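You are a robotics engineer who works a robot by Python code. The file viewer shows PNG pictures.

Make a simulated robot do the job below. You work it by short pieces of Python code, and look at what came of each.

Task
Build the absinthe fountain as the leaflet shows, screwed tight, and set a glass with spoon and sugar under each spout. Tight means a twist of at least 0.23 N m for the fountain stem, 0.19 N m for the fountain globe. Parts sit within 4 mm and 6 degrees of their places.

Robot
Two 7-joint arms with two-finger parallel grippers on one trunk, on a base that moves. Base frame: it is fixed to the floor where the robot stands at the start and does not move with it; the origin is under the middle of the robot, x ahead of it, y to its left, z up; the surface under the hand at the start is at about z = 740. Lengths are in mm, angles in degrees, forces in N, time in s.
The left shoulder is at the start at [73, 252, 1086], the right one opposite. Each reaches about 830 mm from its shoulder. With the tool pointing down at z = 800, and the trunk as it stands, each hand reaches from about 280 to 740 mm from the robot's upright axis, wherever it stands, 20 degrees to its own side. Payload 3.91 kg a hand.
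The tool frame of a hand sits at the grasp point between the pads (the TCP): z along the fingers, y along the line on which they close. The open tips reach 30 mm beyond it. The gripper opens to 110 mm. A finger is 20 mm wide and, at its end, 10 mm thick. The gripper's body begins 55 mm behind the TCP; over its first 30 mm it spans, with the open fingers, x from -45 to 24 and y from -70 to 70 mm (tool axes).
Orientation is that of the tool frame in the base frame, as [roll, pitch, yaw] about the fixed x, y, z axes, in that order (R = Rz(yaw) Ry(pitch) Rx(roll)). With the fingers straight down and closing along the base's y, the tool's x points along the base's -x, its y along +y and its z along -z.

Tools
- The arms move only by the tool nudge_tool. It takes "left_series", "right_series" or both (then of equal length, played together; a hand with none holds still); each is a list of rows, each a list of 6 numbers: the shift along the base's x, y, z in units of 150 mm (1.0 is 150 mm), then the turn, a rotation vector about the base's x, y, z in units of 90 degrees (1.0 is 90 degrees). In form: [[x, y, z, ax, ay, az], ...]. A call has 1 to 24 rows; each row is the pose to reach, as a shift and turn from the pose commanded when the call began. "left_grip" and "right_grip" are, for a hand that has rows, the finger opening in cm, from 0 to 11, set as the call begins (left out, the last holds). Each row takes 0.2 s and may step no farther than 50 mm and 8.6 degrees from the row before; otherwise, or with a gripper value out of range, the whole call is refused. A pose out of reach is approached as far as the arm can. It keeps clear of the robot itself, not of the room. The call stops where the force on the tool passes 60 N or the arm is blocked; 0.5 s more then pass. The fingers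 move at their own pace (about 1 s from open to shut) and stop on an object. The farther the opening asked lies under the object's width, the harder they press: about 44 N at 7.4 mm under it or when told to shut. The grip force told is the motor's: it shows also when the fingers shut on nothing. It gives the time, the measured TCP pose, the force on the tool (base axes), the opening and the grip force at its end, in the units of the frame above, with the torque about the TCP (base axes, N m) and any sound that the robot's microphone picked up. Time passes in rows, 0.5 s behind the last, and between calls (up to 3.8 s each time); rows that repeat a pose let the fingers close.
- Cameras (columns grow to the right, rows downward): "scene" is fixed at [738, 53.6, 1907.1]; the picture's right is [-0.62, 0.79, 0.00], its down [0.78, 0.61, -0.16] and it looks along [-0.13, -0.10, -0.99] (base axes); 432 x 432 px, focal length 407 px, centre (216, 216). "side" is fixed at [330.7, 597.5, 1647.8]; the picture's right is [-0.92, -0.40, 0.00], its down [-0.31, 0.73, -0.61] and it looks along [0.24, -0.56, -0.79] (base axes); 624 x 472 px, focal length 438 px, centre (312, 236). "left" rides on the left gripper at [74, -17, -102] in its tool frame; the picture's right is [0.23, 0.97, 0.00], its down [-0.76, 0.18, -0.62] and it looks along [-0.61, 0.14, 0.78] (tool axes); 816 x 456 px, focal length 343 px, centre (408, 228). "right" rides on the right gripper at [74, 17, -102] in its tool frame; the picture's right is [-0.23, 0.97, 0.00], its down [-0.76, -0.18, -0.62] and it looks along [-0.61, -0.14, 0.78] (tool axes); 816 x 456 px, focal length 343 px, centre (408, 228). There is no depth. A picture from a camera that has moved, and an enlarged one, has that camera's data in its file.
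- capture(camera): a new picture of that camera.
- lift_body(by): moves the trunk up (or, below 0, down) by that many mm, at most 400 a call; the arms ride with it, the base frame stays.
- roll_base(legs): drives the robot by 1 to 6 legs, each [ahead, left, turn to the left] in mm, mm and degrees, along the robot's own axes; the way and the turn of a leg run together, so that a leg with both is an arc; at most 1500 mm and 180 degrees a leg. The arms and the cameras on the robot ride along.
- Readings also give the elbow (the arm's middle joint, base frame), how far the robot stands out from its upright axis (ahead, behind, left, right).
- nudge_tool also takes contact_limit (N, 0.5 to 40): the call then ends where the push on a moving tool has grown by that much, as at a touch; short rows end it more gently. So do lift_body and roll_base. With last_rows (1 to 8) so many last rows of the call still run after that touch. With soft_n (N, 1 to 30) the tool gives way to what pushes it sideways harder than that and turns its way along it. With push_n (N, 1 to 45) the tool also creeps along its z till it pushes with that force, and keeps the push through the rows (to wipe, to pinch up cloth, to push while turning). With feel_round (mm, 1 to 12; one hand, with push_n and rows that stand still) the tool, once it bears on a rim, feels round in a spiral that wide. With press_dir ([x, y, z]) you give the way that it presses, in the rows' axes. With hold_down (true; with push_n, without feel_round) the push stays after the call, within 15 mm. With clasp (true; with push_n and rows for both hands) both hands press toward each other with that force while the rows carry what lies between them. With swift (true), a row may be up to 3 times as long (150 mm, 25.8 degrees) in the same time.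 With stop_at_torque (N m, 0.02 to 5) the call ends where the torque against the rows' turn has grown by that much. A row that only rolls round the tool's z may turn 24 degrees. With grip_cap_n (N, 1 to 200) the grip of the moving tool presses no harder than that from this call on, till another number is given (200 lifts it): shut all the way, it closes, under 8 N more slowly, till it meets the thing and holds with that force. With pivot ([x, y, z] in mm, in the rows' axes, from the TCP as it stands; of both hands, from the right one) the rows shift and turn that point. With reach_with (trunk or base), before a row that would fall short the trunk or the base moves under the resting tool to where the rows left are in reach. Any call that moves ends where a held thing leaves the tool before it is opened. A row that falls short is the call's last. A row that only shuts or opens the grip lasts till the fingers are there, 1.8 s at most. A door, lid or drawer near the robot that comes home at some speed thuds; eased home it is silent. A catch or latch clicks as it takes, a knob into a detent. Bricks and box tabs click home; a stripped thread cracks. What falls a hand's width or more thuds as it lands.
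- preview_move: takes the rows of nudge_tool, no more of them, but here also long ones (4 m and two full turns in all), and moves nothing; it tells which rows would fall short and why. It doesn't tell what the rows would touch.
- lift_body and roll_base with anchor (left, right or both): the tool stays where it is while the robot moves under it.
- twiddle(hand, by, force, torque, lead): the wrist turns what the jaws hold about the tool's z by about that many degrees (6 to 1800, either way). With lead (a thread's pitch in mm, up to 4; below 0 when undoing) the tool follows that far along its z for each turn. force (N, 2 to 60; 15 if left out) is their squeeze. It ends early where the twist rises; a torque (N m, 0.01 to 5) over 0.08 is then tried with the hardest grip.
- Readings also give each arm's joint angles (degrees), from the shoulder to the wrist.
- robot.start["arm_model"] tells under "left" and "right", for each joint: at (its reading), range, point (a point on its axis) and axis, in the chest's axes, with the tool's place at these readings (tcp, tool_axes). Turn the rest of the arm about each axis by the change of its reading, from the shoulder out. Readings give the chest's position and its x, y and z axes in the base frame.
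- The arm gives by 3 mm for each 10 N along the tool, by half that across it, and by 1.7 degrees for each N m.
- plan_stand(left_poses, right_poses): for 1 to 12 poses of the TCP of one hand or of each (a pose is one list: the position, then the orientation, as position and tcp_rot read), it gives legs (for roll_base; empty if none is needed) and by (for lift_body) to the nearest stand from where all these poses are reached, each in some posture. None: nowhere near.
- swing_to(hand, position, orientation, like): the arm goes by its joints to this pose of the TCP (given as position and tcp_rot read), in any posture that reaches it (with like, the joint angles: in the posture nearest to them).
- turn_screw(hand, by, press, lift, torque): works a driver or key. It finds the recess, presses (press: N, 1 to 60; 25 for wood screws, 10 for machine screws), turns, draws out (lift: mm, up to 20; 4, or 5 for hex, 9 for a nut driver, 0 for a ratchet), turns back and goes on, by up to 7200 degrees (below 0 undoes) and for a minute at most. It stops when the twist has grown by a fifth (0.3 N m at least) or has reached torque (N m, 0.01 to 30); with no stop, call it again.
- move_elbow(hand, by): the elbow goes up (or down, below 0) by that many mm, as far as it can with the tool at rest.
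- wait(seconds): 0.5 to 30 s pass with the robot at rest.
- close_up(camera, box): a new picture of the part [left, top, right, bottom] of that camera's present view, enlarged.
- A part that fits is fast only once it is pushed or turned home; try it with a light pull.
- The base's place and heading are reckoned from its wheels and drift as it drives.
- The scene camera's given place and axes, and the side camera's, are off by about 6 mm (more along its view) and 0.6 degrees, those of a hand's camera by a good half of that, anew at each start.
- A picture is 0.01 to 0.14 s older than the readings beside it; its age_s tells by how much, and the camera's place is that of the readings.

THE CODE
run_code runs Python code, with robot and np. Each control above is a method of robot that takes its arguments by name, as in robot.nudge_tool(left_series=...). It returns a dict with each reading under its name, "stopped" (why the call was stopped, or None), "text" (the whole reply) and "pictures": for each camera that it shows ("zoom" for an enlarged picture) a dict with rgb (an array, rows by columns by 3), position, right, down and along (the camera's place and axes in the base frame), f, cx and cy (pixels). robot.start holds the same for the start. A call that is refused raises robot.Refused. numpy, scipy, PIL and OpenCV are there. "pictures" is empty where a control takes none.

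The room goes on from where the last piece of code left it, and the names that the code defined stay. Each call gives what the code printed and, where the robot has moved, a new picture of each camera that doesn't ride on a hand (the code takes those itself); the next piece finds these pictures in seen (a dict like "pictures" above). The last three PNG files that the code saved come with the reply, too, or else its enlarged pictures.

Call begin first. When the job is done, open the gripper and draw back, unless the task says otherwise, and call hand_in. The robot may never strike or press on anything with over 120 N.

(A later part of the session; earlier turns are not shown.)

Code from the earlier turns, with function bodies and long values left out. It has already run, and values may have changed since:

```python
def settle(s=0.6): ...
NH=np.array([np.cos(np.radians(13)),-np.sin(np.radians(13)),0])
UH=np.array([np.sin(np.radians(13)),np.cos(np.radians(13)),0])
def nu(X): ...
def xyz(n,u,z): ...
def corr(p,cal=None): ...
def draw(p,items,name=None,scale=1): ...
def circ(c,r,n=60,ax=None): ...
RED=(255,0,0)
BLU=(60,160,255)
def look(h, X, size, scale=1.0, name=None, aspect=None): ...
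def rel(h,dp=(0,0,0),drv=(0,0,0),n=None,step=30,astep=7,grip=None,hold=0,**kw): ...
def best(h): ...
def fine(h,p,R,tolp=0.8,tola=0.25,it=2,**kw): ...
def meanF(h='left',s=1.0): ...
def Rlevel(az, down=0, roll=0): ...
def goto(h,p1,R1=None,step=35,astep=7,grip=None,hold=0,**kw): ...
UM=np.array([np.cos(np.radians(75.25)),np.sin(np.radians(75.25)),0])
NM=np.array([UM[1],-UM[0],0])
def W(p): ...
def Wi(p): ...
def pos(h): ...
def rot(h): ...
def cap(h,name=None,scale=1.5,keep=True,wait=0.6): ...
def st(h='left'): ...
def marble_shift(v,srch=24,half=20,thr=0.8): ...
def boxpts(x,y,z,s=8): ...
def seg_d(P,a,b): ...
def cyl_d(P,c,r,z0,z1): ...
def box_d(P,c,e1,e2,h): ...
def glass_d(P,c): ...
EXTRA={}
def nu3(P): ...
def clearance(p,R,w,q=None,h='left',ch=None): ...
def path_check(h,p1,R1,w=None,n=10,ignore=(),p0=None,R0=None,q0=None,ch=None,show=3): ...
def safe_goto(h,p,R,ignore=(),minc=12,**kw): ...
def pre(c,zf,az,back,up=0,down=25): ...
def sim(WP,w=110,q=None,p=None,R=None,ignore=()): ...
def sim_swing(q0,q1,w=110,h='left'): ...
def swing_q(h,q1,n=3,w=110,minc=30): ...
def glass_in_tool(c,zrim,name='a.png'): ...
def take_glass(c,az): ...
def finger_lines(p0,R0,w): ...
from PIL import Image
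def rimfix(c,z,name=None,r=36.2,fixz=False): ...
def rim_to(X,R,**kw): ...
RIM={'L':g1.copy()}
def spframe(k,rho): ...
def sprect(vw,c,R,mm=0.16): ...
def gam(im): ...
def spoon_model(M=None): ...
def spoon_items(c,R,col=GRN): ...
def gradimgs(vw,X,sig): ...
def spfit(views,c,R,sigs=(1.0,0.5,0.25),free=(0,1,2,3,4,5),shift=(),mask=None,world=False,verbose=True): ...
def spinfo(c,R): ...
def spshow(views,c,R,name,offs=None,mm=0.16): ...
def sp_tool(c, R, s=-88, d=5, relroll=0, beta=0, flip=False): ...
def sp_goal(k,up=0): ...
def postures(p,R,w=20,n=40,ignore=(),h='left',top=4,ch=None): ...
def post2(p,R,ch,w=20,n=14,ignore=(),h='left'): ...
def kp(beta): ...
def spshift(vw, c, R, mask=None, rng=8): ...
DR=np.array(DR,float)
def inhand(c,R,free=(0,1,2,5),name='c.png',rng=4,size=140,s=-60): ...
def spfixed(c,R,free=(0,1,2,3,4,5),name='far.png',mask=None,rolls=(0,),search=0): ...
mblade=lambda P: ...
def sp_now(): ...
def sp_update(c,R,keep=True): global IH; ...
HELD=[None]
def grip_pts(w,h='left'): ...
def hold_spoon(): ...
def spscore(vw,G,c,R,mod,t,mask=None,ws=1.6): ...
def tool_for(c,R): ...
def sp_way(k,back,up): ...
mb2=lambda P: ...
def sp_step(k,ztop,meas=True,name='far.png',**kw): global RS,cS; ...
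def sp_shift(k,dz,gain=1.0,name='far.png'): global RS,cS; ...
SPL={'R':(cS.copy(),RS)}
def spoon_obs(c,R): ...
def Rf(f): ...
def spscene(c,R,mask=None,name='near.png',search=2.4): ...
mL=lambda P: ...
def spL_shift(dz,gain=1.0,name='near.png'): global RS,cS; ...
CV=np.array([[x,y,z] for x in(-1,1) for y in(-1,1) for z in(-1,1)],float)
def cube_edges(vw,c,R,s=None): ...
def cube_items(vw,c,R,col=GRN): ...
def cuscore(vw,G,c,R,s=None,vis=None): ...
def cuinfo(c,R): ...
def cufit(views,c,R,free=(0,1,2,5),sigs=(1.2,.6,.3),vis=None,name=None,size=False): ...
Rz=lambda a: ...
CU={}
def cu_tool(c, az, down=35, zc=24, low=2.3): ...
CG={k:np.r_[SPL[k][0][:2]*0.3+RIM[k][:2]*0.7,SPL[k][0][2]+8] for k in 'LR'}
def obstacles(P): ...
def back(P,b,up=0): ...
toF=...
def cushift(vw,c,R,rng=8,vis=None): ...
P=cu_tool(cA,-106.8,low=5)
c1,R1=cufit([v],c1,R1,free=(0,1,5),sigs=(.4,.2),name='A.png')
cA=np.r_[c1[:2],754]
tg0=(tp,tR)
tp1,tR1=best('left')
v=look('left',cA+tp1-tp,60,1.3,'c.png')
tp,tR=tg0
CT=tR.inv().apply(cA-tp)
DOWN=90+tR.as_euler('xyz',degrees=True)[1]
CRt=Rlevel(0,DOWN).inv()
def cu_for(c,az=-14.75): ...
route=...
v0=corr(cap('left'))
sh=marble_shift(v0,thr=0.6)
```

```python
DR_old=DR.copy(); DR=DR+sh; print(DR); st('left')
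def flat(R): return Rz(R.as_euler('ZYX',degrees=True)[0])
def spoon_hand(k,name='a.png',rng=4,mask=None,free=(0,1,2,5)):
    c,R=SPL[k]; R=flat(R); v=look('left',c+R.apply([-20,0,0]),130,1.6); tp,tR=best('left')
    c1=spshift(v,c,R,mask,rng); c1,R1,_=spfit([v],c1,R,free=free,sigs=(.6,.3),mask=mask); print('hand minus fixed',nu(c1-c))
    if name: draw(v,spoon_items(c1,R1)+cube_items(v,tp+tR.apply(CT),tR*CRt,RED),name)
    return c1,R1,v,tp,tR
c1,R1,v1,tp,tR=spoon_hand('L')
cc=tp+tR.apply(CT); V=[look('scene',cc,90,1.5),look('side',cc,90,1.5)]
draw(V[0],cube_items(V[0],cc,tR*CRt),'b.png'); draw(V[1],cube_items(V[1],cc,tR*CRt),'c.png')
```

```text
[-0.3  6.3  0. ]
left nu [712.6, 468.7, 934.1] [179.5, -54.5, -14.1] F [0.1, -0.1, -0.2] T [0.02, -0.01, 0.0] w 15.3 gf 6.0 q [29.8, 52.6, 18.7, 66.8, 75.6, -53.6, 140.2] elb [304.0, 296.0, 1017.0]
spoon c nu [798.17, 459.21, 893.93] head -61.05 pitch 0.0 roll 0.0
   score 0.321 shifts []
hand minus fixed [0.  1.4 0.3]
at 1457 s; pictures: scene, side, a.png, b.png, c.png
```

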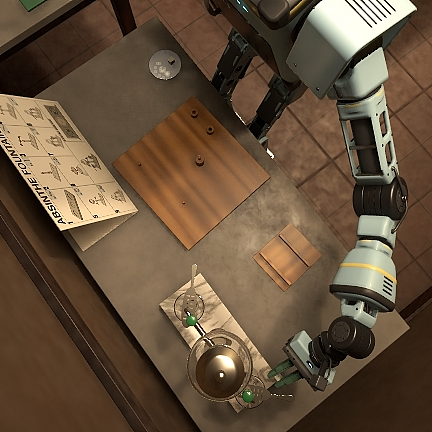

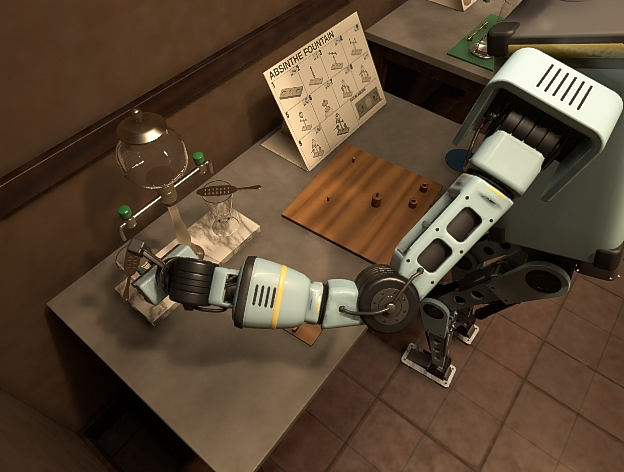

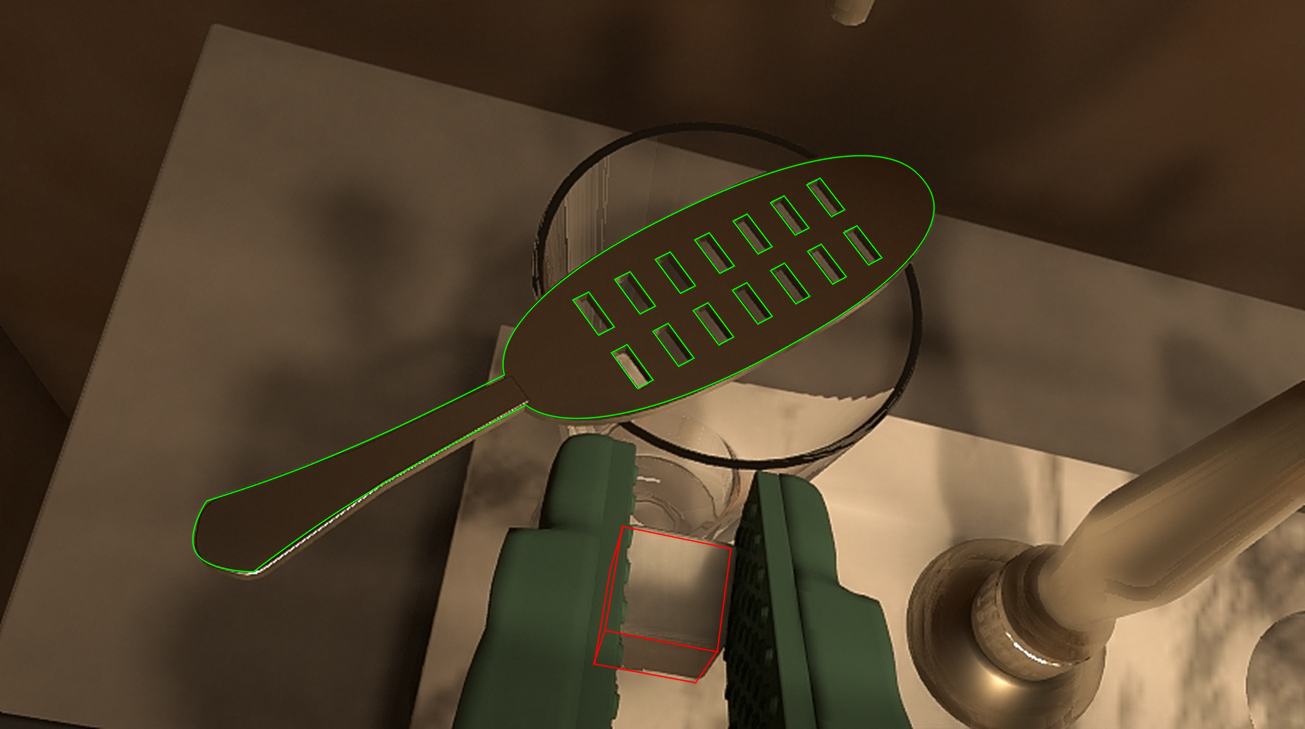

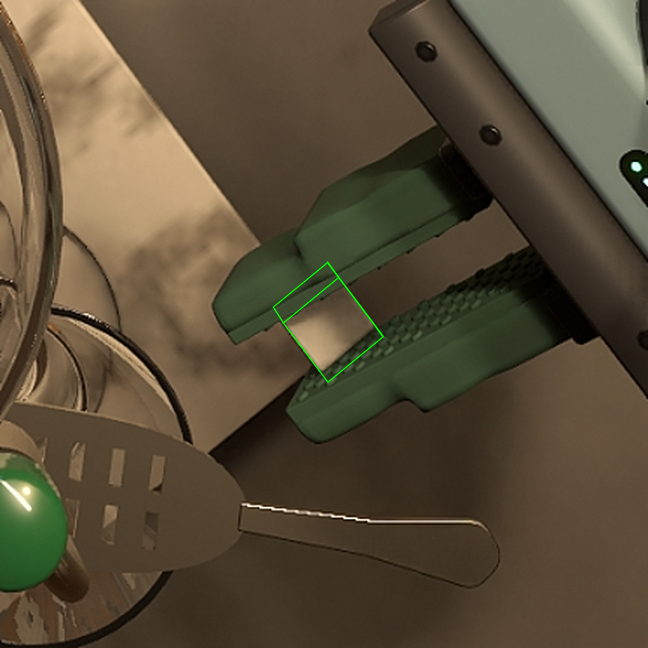

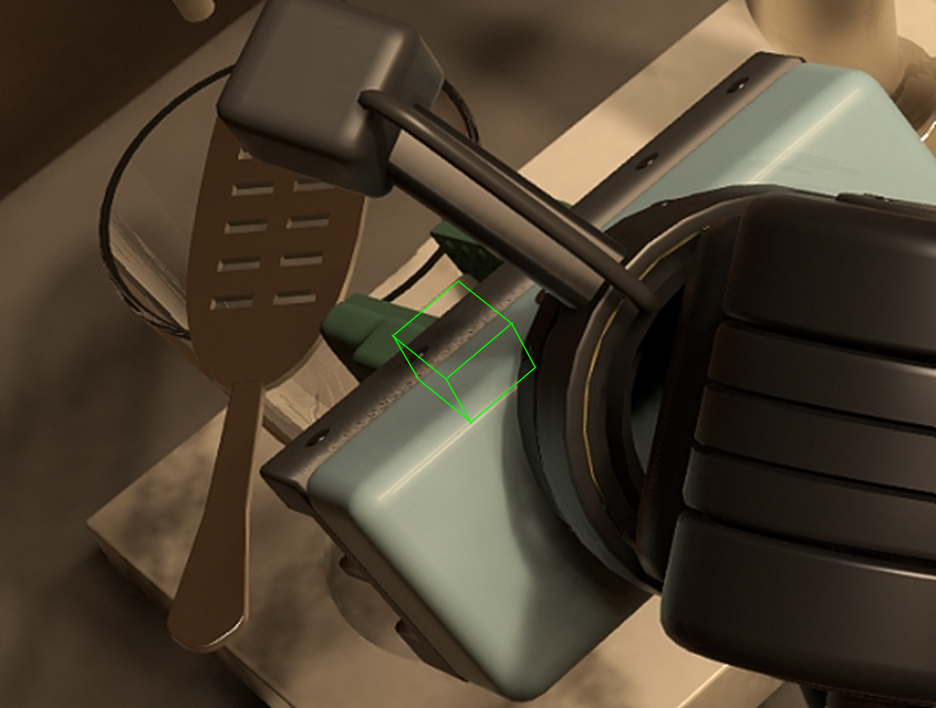

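```python
def goal_from(k,c1): return c1+(CG[k]-SPL[k][0])
g=goal_from('L',c1)
p,R=back(cu_for(g),45,9); safe_goto('left',p,R,step=8,minc=6,contact_limit=2.5); fine('left',p,R)
p,R=back(cu_for(g),0,7); safe_goto('left',p,R,step=6,minc=5,contact_limit=2.5); fine('left',p,R); settle(); st('left')
def vismask(k):
    c,R=SPL[k]; tp,tR=best('left'); cam=tp+tR.apply([74,-17,-102])
    def m(P):
        T=tR.inv().apply(c+flat(R).apply(P)-tp); o=np.array([74,-17,-102.]); hid=np.zeros(len(P),bool)
        for t in np.linspace(0.4,1,40):
            Q=o+(T-o)*t; hid|=(np.abs(Q[:,1])<24)&(Q[:,0]>-22)&(Q[:,0]<11)&(Q[:,2]<33)
        return ~hid&((74-T[:,0])/(102+T[:,2])<0.97)
    return m
c2,R2,v2,tp,tR=spoon_hand('L',mask=vismask('L'),rng=3.2); print('cube minus goal',nu(tp+tR.apply(CT)-goal_from('L',c2)))
cc=tp+tR.apply(CT); V=[look('scene',cc,90,1.5),look('side',cc,90,1.5)]
draw(V[0],cube_items(V[0],cc,tR*CRt),'b.png'); draw(V[1],cube_items(V[1],cc,tR*CRt),'c.png')
```

```text
left nu [787.6, 460.6, 929.6] [-179.8, -54.8, -14.8] F [-0.1, -0.8, 0.2] T [0.0, 0.0, 0.03] w 15.3 gf 6.1 q [51.8, 48.8, 5.0, 49.3, 71.7, -51.4, 134.3] elb [385.0, 275.0, 1037.0]
spoon c nu [809.36, 454.21, 874.28] head -65.77 pitch 0.0 roll 0.0
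   score 0.372 shifts []
hand minus fixed [ 11.2  -3.6 -19.4]
cube minus goal [-10.6   5.5  26.8]
at 1469 s; pictures: scene, side, a.png, b.png, c.png
```

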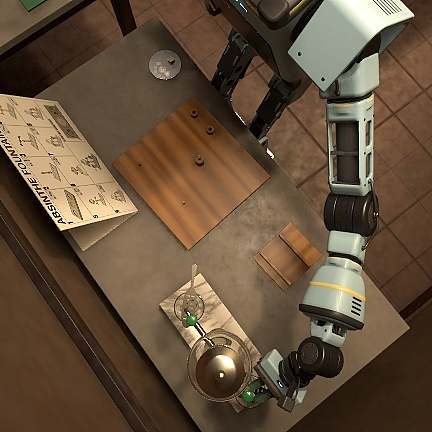

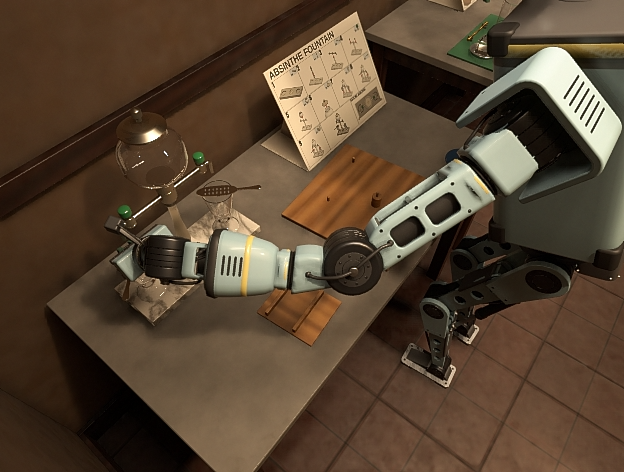

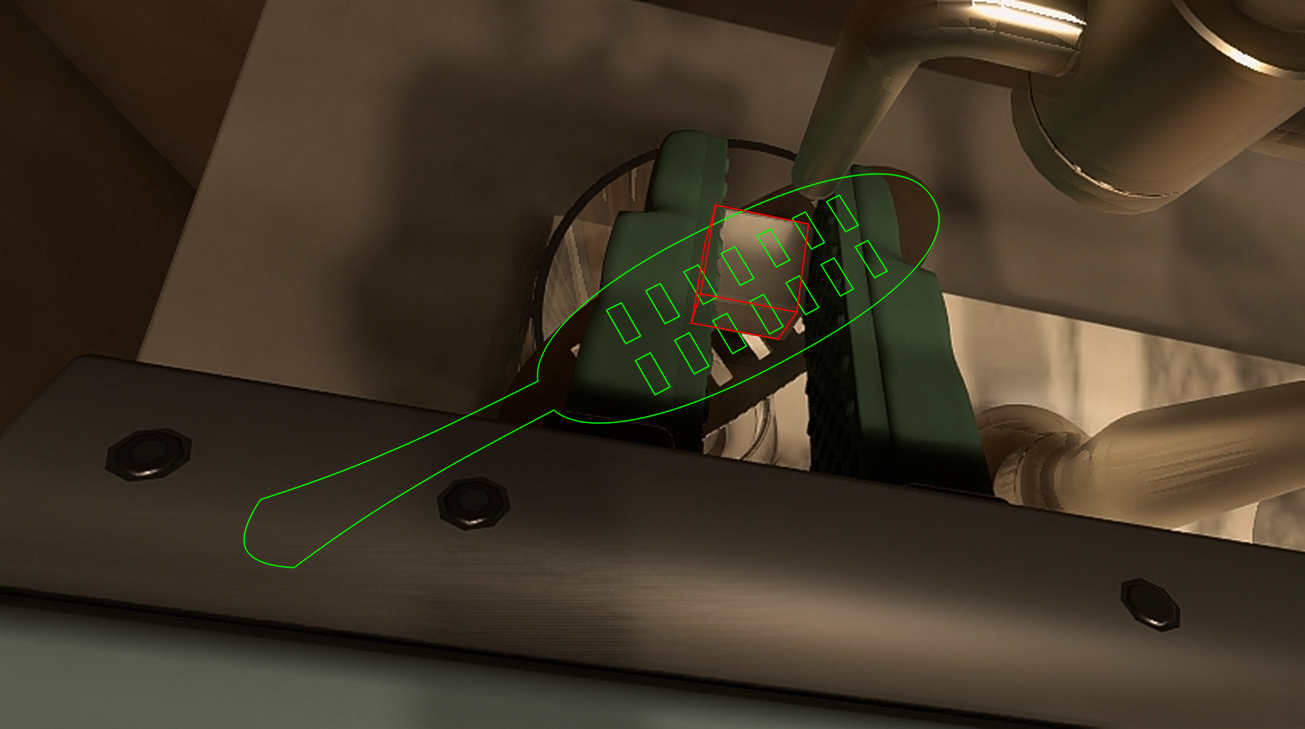

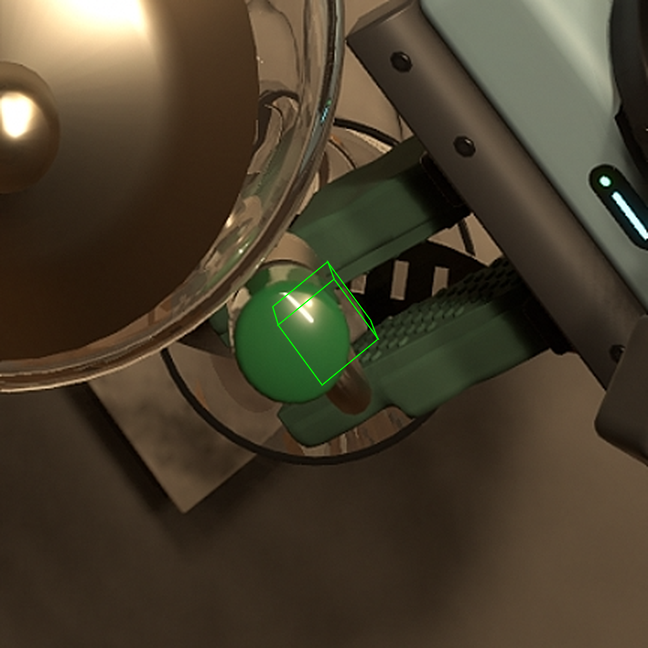

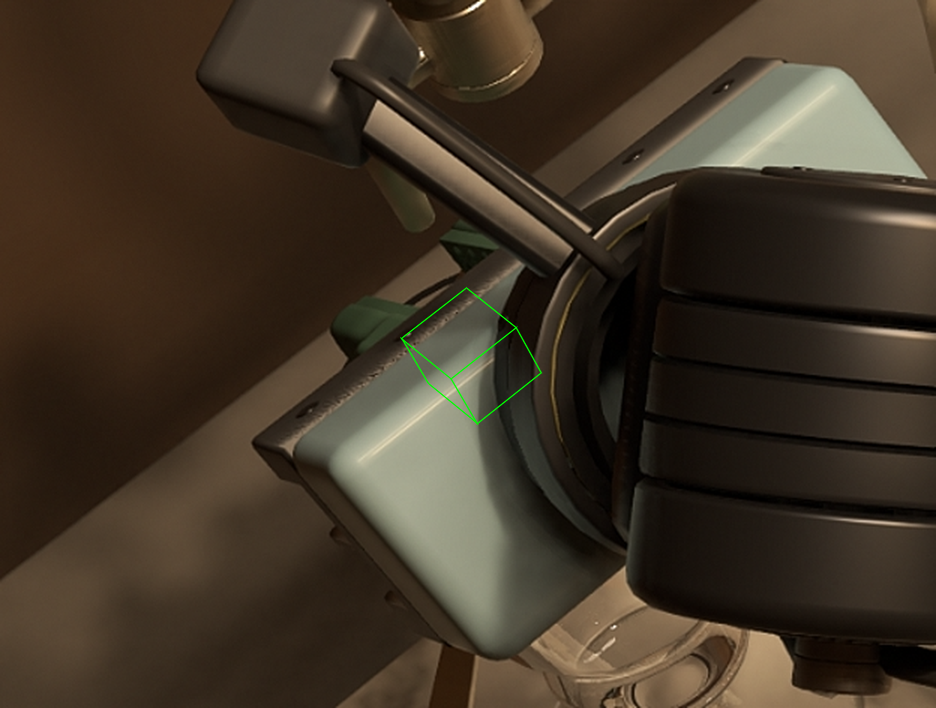

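```python
def check_place(k,c1,name='a.png'):
    tp,tR=best('left'); v=look('left',c1+[0,0,4],78,1.6); R=flat(SPL[k][1]); m=vismask(k)
    c2,_,_=spfit([v],c1,R,free=(0,1),sigs=(.5,.3),mask=m); print('refit minus earlier',nu(c2-c1),'cube minus goal',nu(tp+tR.apply(CT)-goal_from(k,c2)))
    v2=dict(v); v2['rgb']=gam(v['rgb'])
    draw(v2,spoon_items(c2,R)+[(circ(c2+RIM[k]-SPL[k][0],36),BLU,'line')]+cube_items(v,tp+tR.apply(CT),tR*CRt,RED),name); return c2,tp+tR.apply(CT)-goal_from(k,c2)
c2,err=check_place('L',c1)
```

```text
spoon c nu [797.5, 459.32, 893.93] head -61.02 pitch 0.0 roll 0.0
   score 0.387 shifts []
refit minus earlier [-0.7  0.1  0. ] cube minus goal [1.3 0.4 7.1]
at 1470 s; pictures: scene, side, a.png
```

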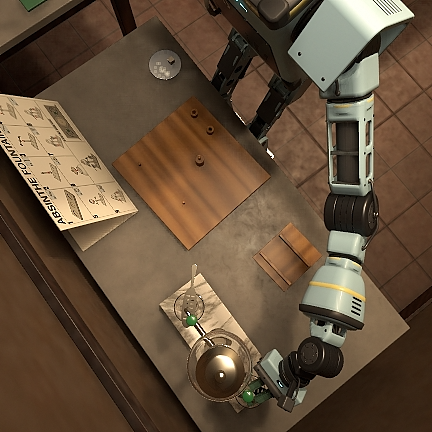

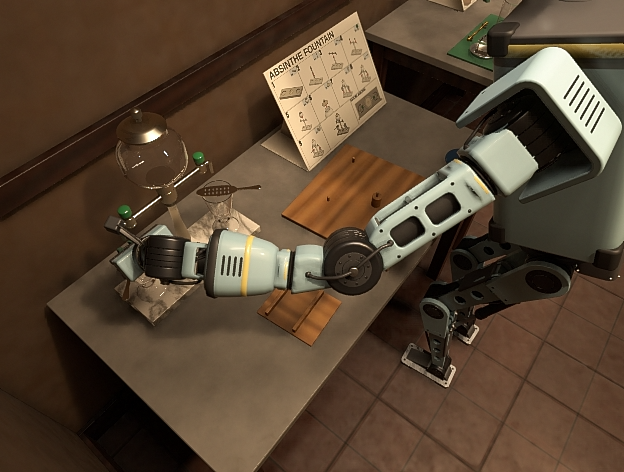

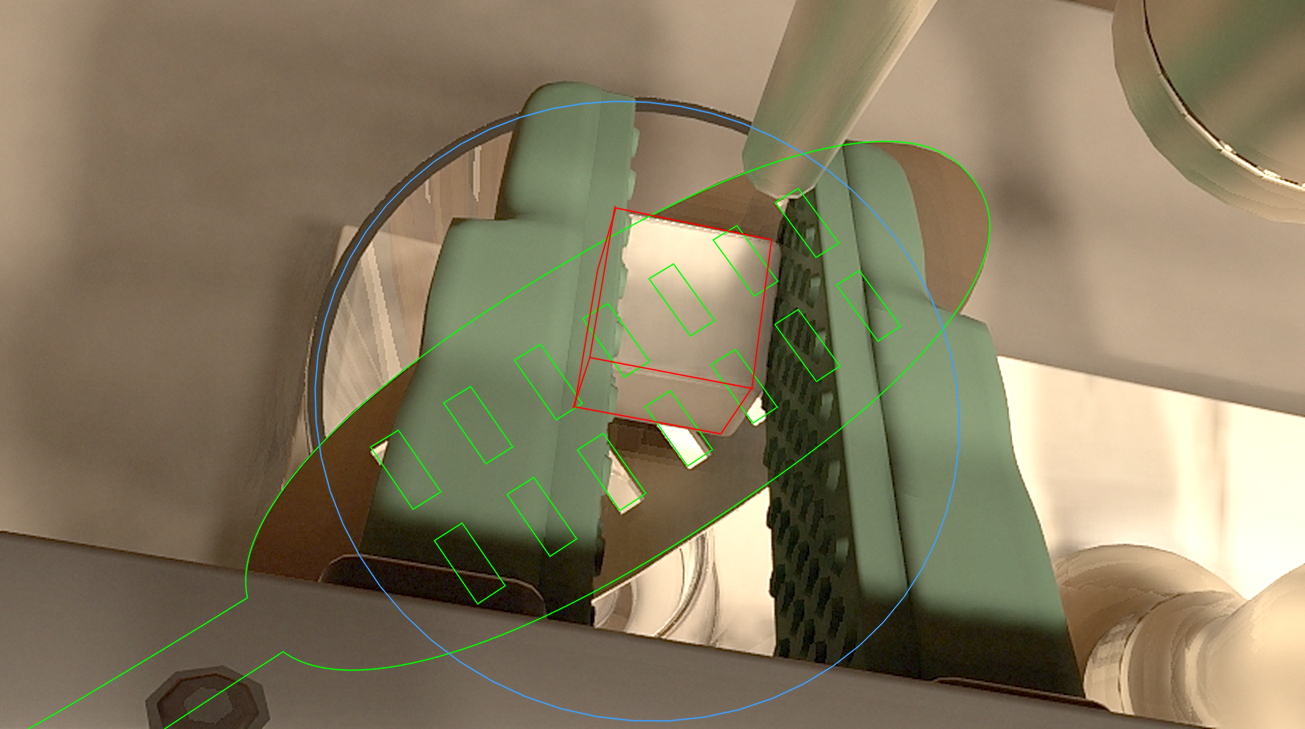

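```python
CT[1]=0.5
r=rel('left',-1.1*NH+[0,0,-4.5],n=4,hold=2,contact_limit=2.5); settle(); st('left')
c2,err=check_place('L',c2); print(meanF('left'))
```

```text
left nu [787.0, 459.3, 923.7] [-179.9, -54.8, -14.8] F [-0.1, 0.2, 0.3] T [0.01, 0.05, 0.01] w 15.3 gf 6.2 q [51.8, 48.5, 5.1, 48.6, 71.9, -51.1, 133.5] elb [385.0, 274.0, 1038.0]
spoon c nu [797.12, 460.64, 893.93] head -61.02 pitch 0.0 roll 0.0
   score 0.38 shifts []
refit minus earlier [-0.4  1.3  0. ] cube minus goal [ 1.2 -1.3  1.9]
[-0.2 -0.2 -0.1]
at 1474 s; pictures: scene, side, a.png
```

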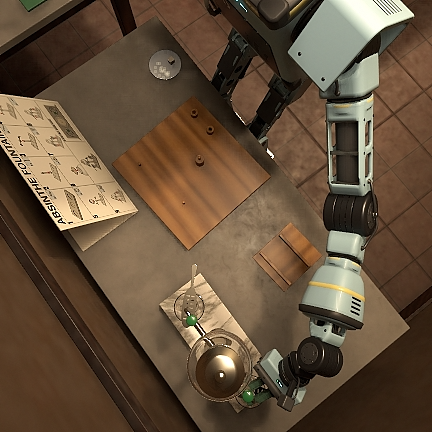

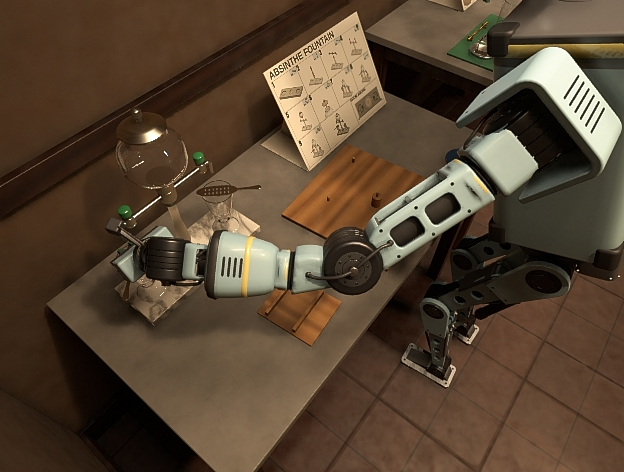

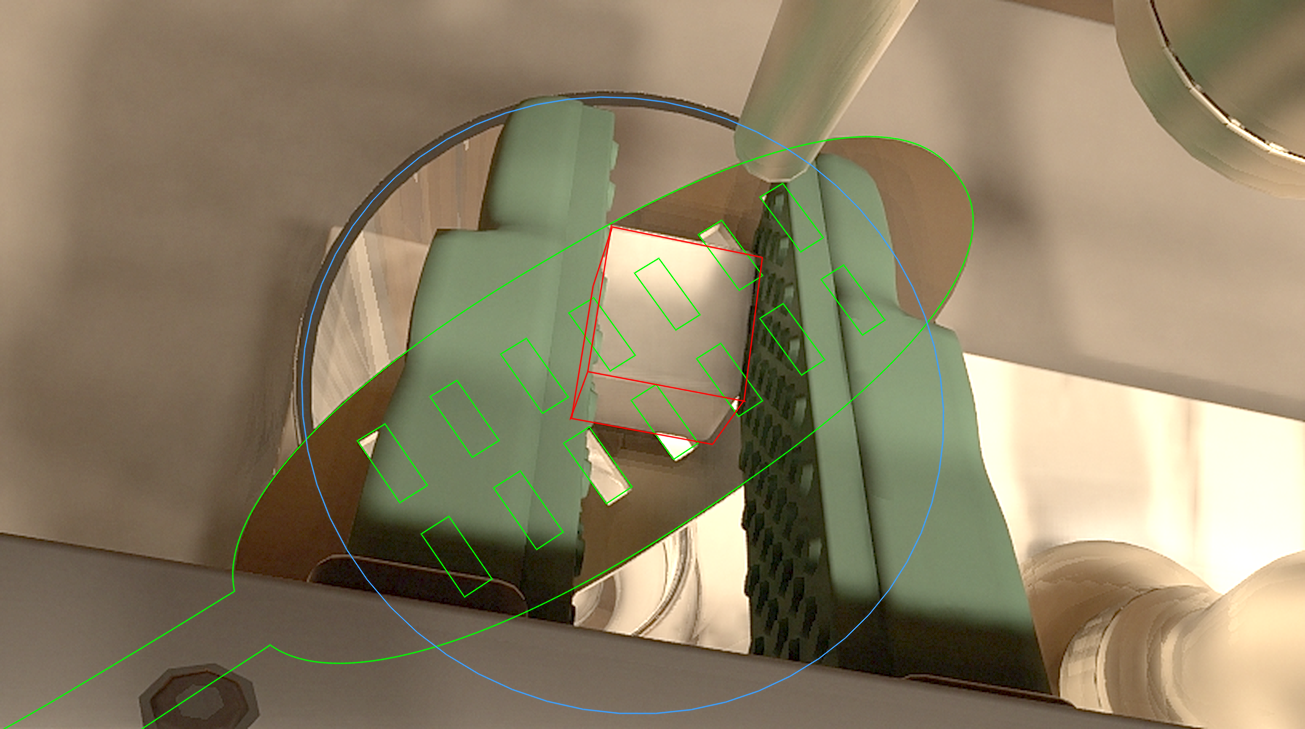

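```python
CT[1]=0.2
r=rel('left',-1.0*NH+0.5*UH,n=2,hold=2); settle()
F0=meanF('left')
for i in range(6):
    r=rel('left',(0,0,-0.8),n=2,hold=1,contact_limit=2.5); settle(); F=meanF('left'); tp,tR=best('left'); print(F.round(2).tolist(),'cube z',(tp+tR.apply(CT))[2].round(1))
    if F[2]-F0[2]>0.45 or r['stopped']: break
c2,err=check_place('L',c2)
```

```text
[0.01, -0.07, -0.49] cube z 904.0
[-0.12, -0.37, 0.11] cube z 903.8
[-0.02, -0.23, -0.01] cube z 902.5
[-0.12, 0.2, 0.1] cube z 901.7
[0.04, 0.3, 1.2] cube z 901.0
spoon c nu [798.07, 460.16, 893.93] head -61.02 pitch 0.0 roll 0.0
   score 0.361 shifts []
refit minus earlier [ 0.9 -0.5  0. ] cube minus goal [-2.4 -1.5 -0.9]
at 1493 s; pictures: scene, side, a.png
```

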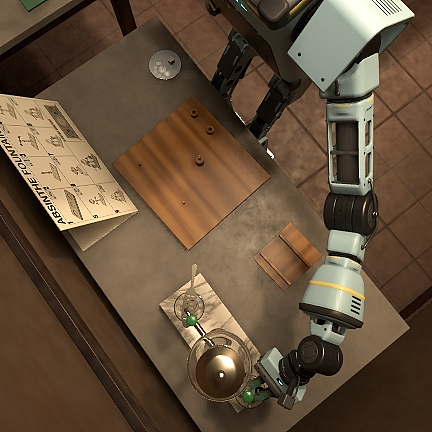

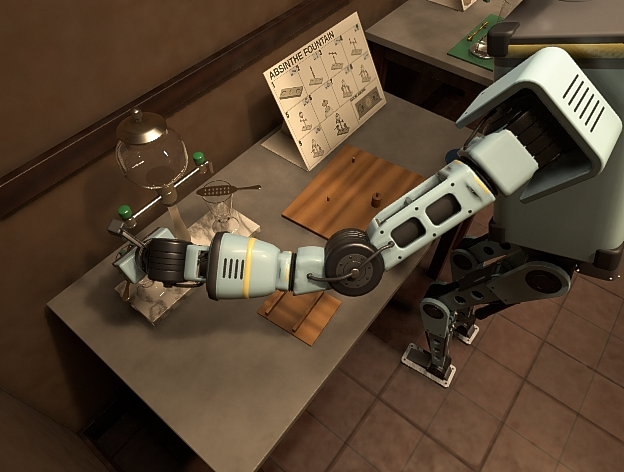

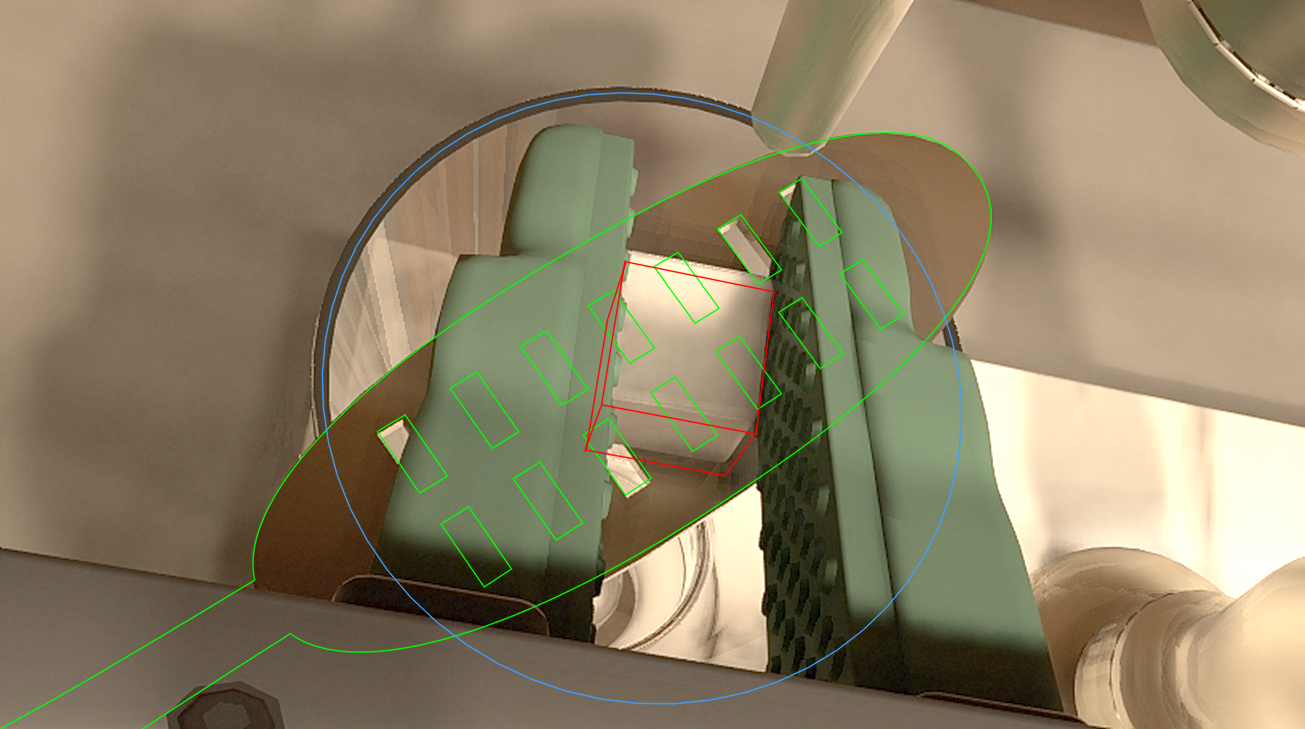

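```python
def rel_cube(k,c1,name='A.png',vis=None):
    v=look('left',c1+[0,0,4],78,1.6); R=flat(SPL[k][1]); m=vismask(k)
    c2,_,_=spfit([v],c1,R,free=(0,1),sigs=(.5,.3),mask=m,verbose=False)
    tp,tR=v.get('tp',best('left')[0]),v.get('tR',best('left')[1]); cc=tp+tR.apply(CT); o=v['position']
    cc=o+(cc-o)*((c2[2]+8-o[2])/(cc[2]-o[2]))
    vis=lambda vw,A:np.abs(tR.inv().apply(A-tp)[:,1]-1.0)<5.5
    cq,Rq=cufit([v],cc,Rz(-14.75),free=(0,1),sigs=(.4,.2),name=name,vis=vis)
    print('cube minus goal',nu(cq-goal_from(k,c2)),'(by tool',nu(cc-goal_from(k,c2)),')'); return c2,cq
c2,cq=rel_cube('L',c2)
```

```text
0.407 cube c nu [796.51, 458.43, 901.93] ypr [-14.75, 0.0, 0.0]
cube minus goal [-1.3 -1.4  0. ] (by tool [-1.7 -1.3  0. ] )
at 1495 s; pictures: scene, side, A.png
```

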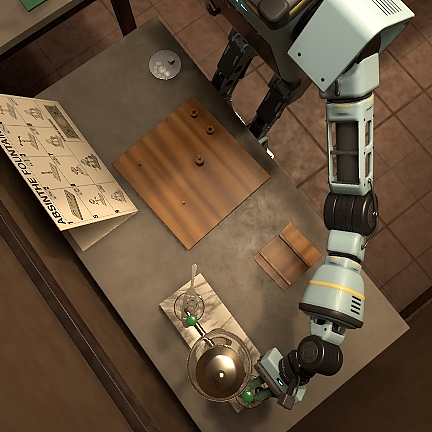

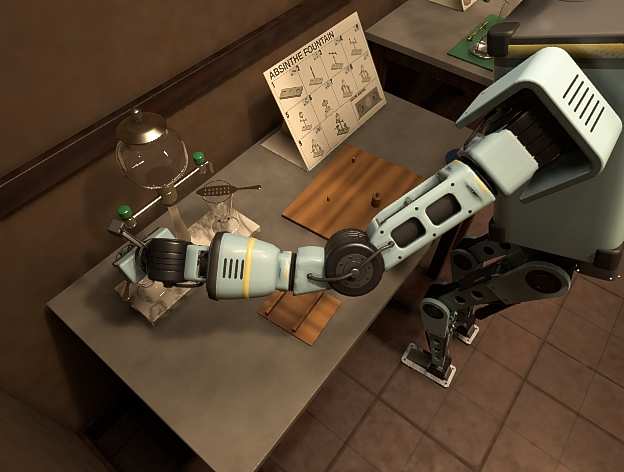

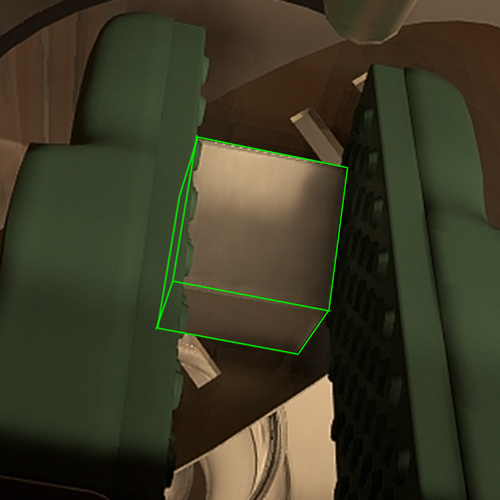

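```python
def touch_down(nmax=6,dz=0.7):
    for i in range(nmax):
        r=rel('left',(0,0,-dz),n=2,hold=1,contact_limit=2.5); settle(); F=meanF('left'); tp,tR=best('left'); print(F.round(2).tolist(),'cube z',(tp+tR.apply(CT))[2].round(1))
        if F[2]>0.5 or r['stopped']: break
r=rel('left',(0,0,1.8),n=2,hold=1); settle()
r=rel('left',1.3*NH+1.2*UH,n=2,hold=2); settle(); print(meanF('left'))
touch_down()
c2,cq=rel_cube('L',c2)
```

```text
[ 0.1 -0.3  0.1]
[-0.04, -0.09, 0.18] cube z 902.4
[0.07, -0.32, -0.19] cube z 901.4
[0.14, 0.36, 2.73] cube z 900.9
0.414 cube c nu [797.49, 461.85, 901.93] ypr [-14.75, 0.0, 0.0]
cube minus goal [0.  1.7 0. ] (by tool [-0.3  0.7  0. ] )
at 1509 s; pictures: scene, side, A.png
```

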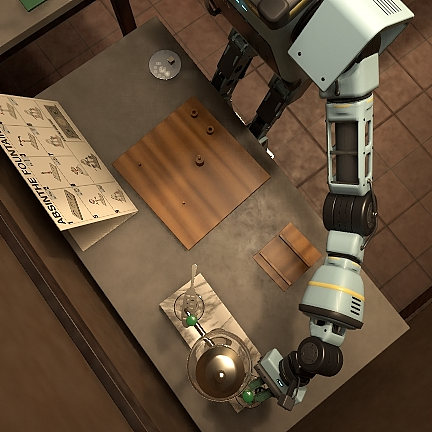

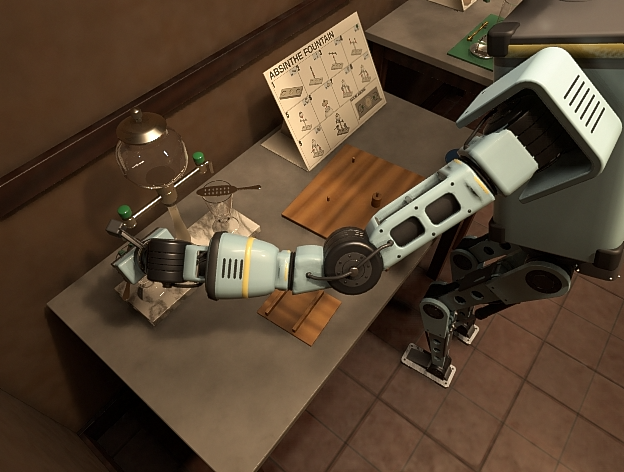

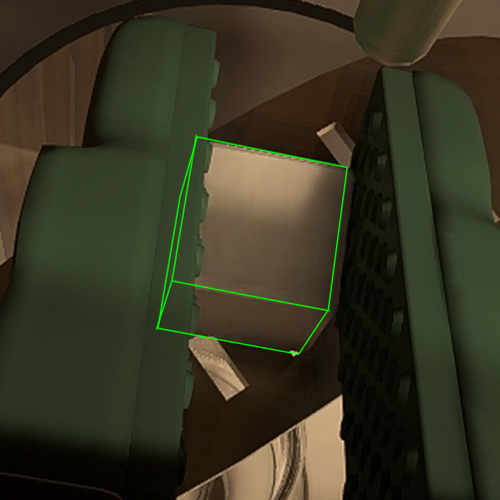

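```python
r=rel('left',grip=2.7,hold=8); settle(); st('left'); print(meanF('left')); HELD[0]=None
r=rel('left',(0,0,4),n=2,hold=1); r=rel('left',-NM*70+[0,0,8],step=8,contact_limit=2.5); settle(); st('left')
def verify_cube(k,name='A.png'):
    c1,R1,v1,tp,tR=spoon_hand(k,name=None,mask=lambda P:(np.abs(P[:,0]-4)>22))
    v=look('left',goal_from(k,c1),60,1.4,'c.png'); cq,Rq=cufit([v],goal_from(k,c1),Rz(-14.75),free=(0,1,5),sigs=(.5,.3,.2),name=name)
    print('cube minus goal',nu(cq-goal_from(k,c1))); return CG[k]+cq-goal_from(k,c1),Rq
CUP={'L':verify_cube('L')}
```

```text
left nu [784.3, 460.4, 918.7] [-179.8, -54.9, -15.3] F [-0.1, 0.4, -0.6] T [0.0, -0.02, 0.03] w 26.7 gf 0.0 q [52.1, 48.2, 5.4, 47.4, 72.6, -51.2, 131.6] elb [384.0, 276.0, 1034.0]
[-0.1  0.1 -0.1]
left nu [715.6, 463.4, 933.2] [-179.8, -54.9, -15.3] F [0.3, 0.7, -0.3] T [0.03, -0.01, 0.0] w 26.7 gf 0.0 q [29.7, 52.6, 17.9, 67.3, 76.1, -52.8, 140.0] elb [302.0, 296.0, 1016.0]
spoon c nu [798.16, 458.43, 894.15] head -61.35 pitch 0.0 roll 0.0
   score 0.304 shifts []
hand minus fixed [-0.   0.6  0.5]
0.538 cube c nu [798.21, 458.89, 902.15] ypr [-15.3, 0.0, 0.0]
cube minus goal [0.2 0.9 0. ]
at 1518 s; pictures: scene, side, c.png, A.png
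```

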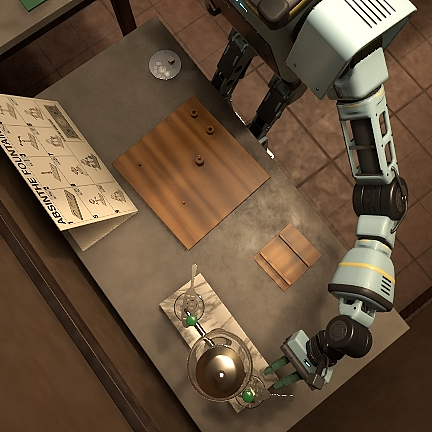

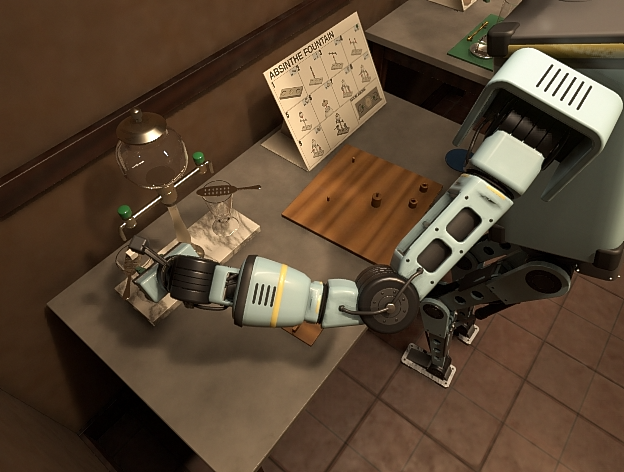

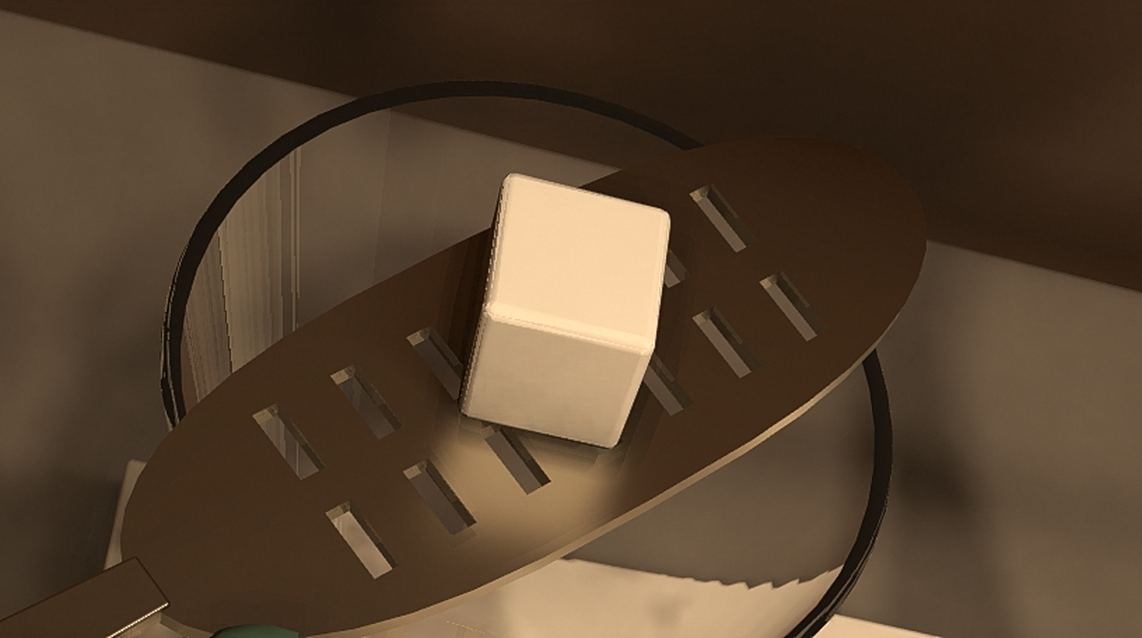

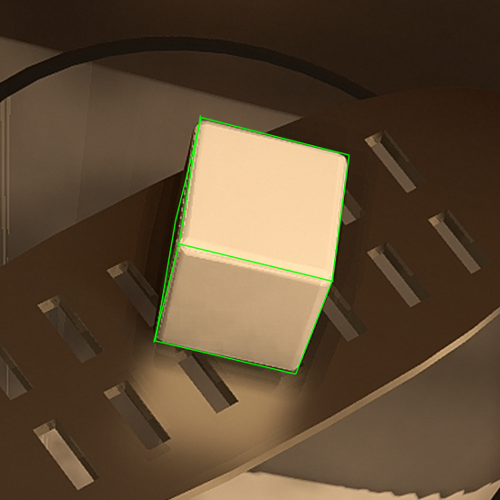

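```python
EXTRA['cubeL']=lambda P:box_d(P,CUP['L'][0],NM,UM,np.array([8,8,8.]))
def reW(X):
    global DR
    d=DR.copy(); DR=DR_old; raw=Wi(X); DR=d; return W(raw)
cB=reW(CU['B'][0]+(cA-CU['A'][0])); print(nu(cB))
PB=cu_tool(cB,-105.1)
route=[(xyz(640,440,925),Rlevel(-14.75,35)),(xyz(615,200,900),Rlevel(-30,35)),(xyz(610,-20,880),Rlevel(-60,35)),(xyz(510,-220,850),Rlevel(-95,35)),back(PB,30,45)]
sim(route+[PB],w=27)
for p,R in route:
    safe_goto('left',p,R,step=22,astep=5); st('left')
p,R=back(PB,6,20); safe_goto('left',p,R,step=10,contact_limit=3,minc=8); fine('left',p,R); settle(); st('left')
v=look('left',cB,60,1.3,'c.png')
c1=cushift(v,cB,CU['B'][1],rng=2.4); c1,R1=cufit([v],c1,CU['B'][1],free=(0,1,5),sigs=(.4,.2),name='A.png'); print('vs expected',nu(c1-cB))
```

```text
[ 383.2 -388.5  754. ]
  clear [(('finger', 'spoonL'), 29), (('finger', 'G2'), 38), (('finger', 'cubeL'), 54)] q [8, 47, 35, 86, 75, -54, 145] mg 27 e 0
    at [640. 440. 925.] elb [224. 282. 991.]
  clear [(('finger', 'spoonR'), 73), (('finger', 'G2'), 96), (('finger', 'spoonL'), 97)] q [9, 14, 34, 121, 52, -74, 144] mg 23 e 0
    at [615. 200. 900.] elb [211. 121. 885.]
  clear [(('finger', 'spoonR'), 57), (('finger', 'board'), 77), (('body', 'spoonR'), 100)] q [11, 5, 9, 126, 48, -80, 134] mg 18 e 0
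    at [610. -20. 880.] elb [222.  56. 872.]
  clear [(('body', 'board'), 55), (('finger', 'board'), 61), (('finger', 'table'), 85)] q [9, 2, -20, 122, 46, -83, 124] mg 17 e 0
    at [ 510. -220.  850.] elb [211.  25. 871.]
  clear [(('finger', 'plate'), 49), (('finger', 'table'), 53), (('body', 'board'), 54)] q [-1, -3, -41, 118, 31, -72, 121] mg 20 e 0
    at [ 385. -343.  819.] elb [148. -10. 885.]
  clear [(('finger', 'plate'), 4), (('finger', 'table'), 8), (('body', 'table'), 32)] q [1, -4, -43, 106, 31, -64, 118] mg 19 e 0
    at [ 384. -373.  774.] elb [159. -20. 883.]
left nu [638.3, 440.5, 924.5] [-179.9, -55.0, -14.8] F [0.4, -0.6, 0.2] T [0.01, -0.01, -0.02] w 26.7 gf 0.2 q [5.9, 49.2, 34.0, 86.2, 76.4, -51.9, 146.0] elb [217.0, 289.0, 997.0]
left nu [614.5, 199.1, 898.2] [-179.9, -54.6, -29.9] F [-0.1, 0.3, 0.7] T [-0.01, 0.02, 0.01] w 26.7 gf 0.1 q [-2.0, 33.4, 23.5, 121.2, 56.7, -55.0, 160.3] elb [168.0, 216.0, 938.0]
left nu [610.3, -21.9, 881.2] [-179.9, -55.0, -60.1] F [-0.4, -0.2, -0.4] T [0.03, -0.04, -0.01] w 26.7 gf 0.0 q [10.5, 29.3, -5.8, 125.7, 53.2, -59.7, 152.8] elb [225.0, 186.0, 908.0]
left nu [511.4, -219.9, 852.7] [179.8, -55.3, -94.6] F [0.5, -0.7, 0.7] T [-0.01, -0.01, -0.01] w 26.7 gf 0.1 q [18.4, 19.1, -33.6, 122.5, 52.0, -67.2, 138.5] elb [262.0, 122.0, 880.0]
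left nu [386.7, -341.9, 816.8] [179.6, -54.9, -104.9] F [-0.2, 0.5, -0.6] T [0.0, 0.02, 0.01] w 26.7 gf 0.0 q [11.4, 8.5, -53.2, 117.5, 34.1, -63.3, 137.4] elb [214.0, 51.0, 869.0]
left nu [383.6, -366.2, 792.8] [-179.2, -54.7, -105.9] F [0.4, -0.1, 0.4] T [-0.01, 0.0, 0.01] w 26.7 gf 0.1 q [11.4, 5.2, -54.8, 110.6, 32.3, -59.2, 135.0] elb [213.0, 31.0, 869.0]
0.404 cube c nu [383.14, -388.51, 754.0] ypr [-13.43, 0.0, 0.0]
vs expected [-0.  0.  0.]
at 1540 s; pictures: scene, side, c.png, A.png
```

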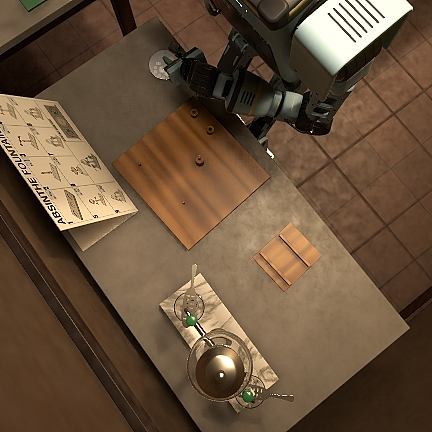

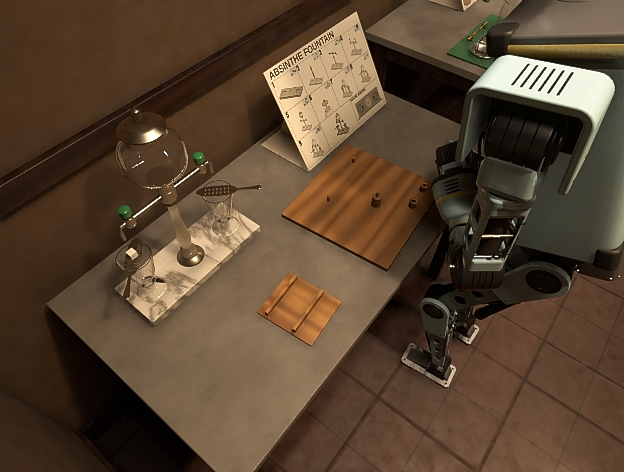

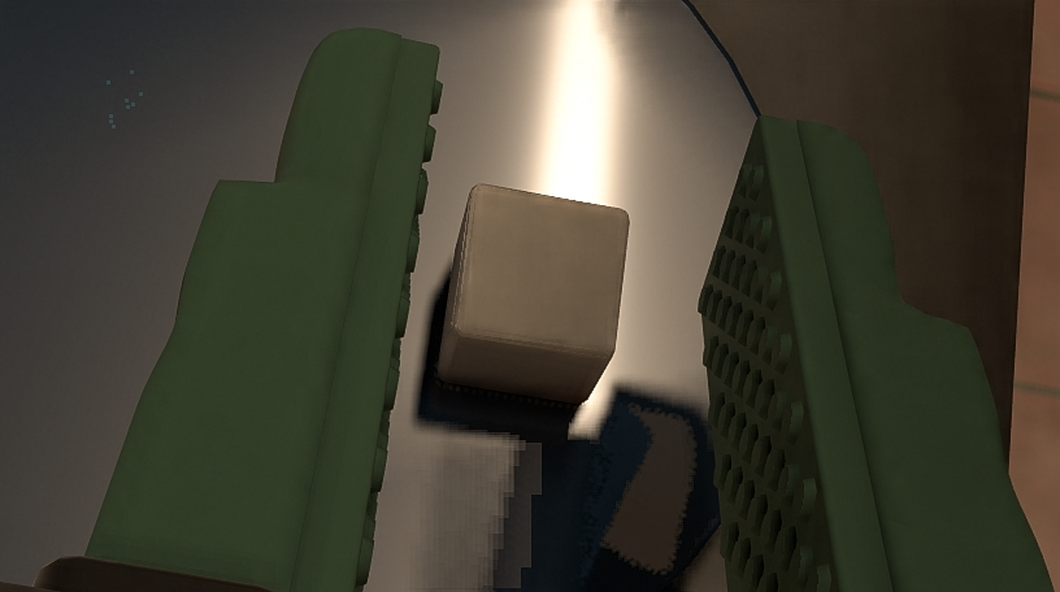

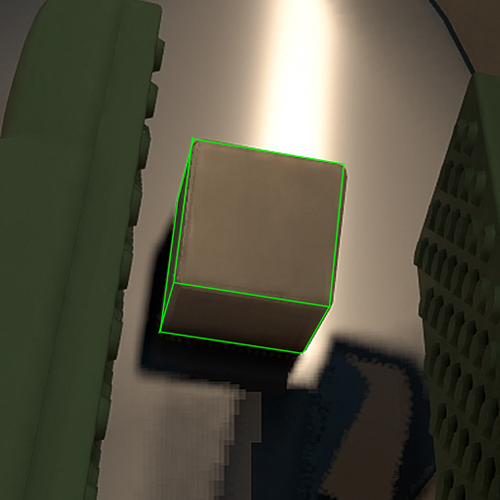

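```python
cB=c1.copy(); R=Rlevel(-104.6,35.2); p=cB-R.apply([-9.3,0,21.5])
goto('left',p+[0,0,2],R,step=3,contact_limit=2.5); fine('left',p,R,contact_limit=2.5); settle(); st('left')
tp,tR=best('left'); print('corner z',(tp+tR.apply([-10,0,30]))[2],meanF('left'))
v=look('left',cB,60,1.3,'c.png'); c1=cushift(v,cB,R1,rng=2.4); c1,R1=cufit([v],c1,R1,free=(0,1,5),sigs=(.4,.2),name='A.png'); print(v['tR'].inv().apply(c1-v['tp']) if 'tR' in v else '', tR.inv().apply(c1-tp))
```

```text
left nu [384.0, -376.0, 773.3] [-179.8, -55.2, -105.0] F [-0.2, -0.1, -0.1] T [0.0, -0.01, 0.01] w 26.7 gf 0.2 q [12.7, 5.2, -56.4, 105.8, 33.5, -54.4, 134.6] elb [219.0, 29.0, 866.0]
corner z 748.2817489178394 [0.2 0.  0.1]
0.444 cube c nu [383.03, -389.04, 754.0] ypr [-14.25, 0.0, 0.0]
[-9.2 -0.1 21.6] [-8.8  0.2 21.6]
at 1548 s; pictures: scene, side, c.png, A.png
```

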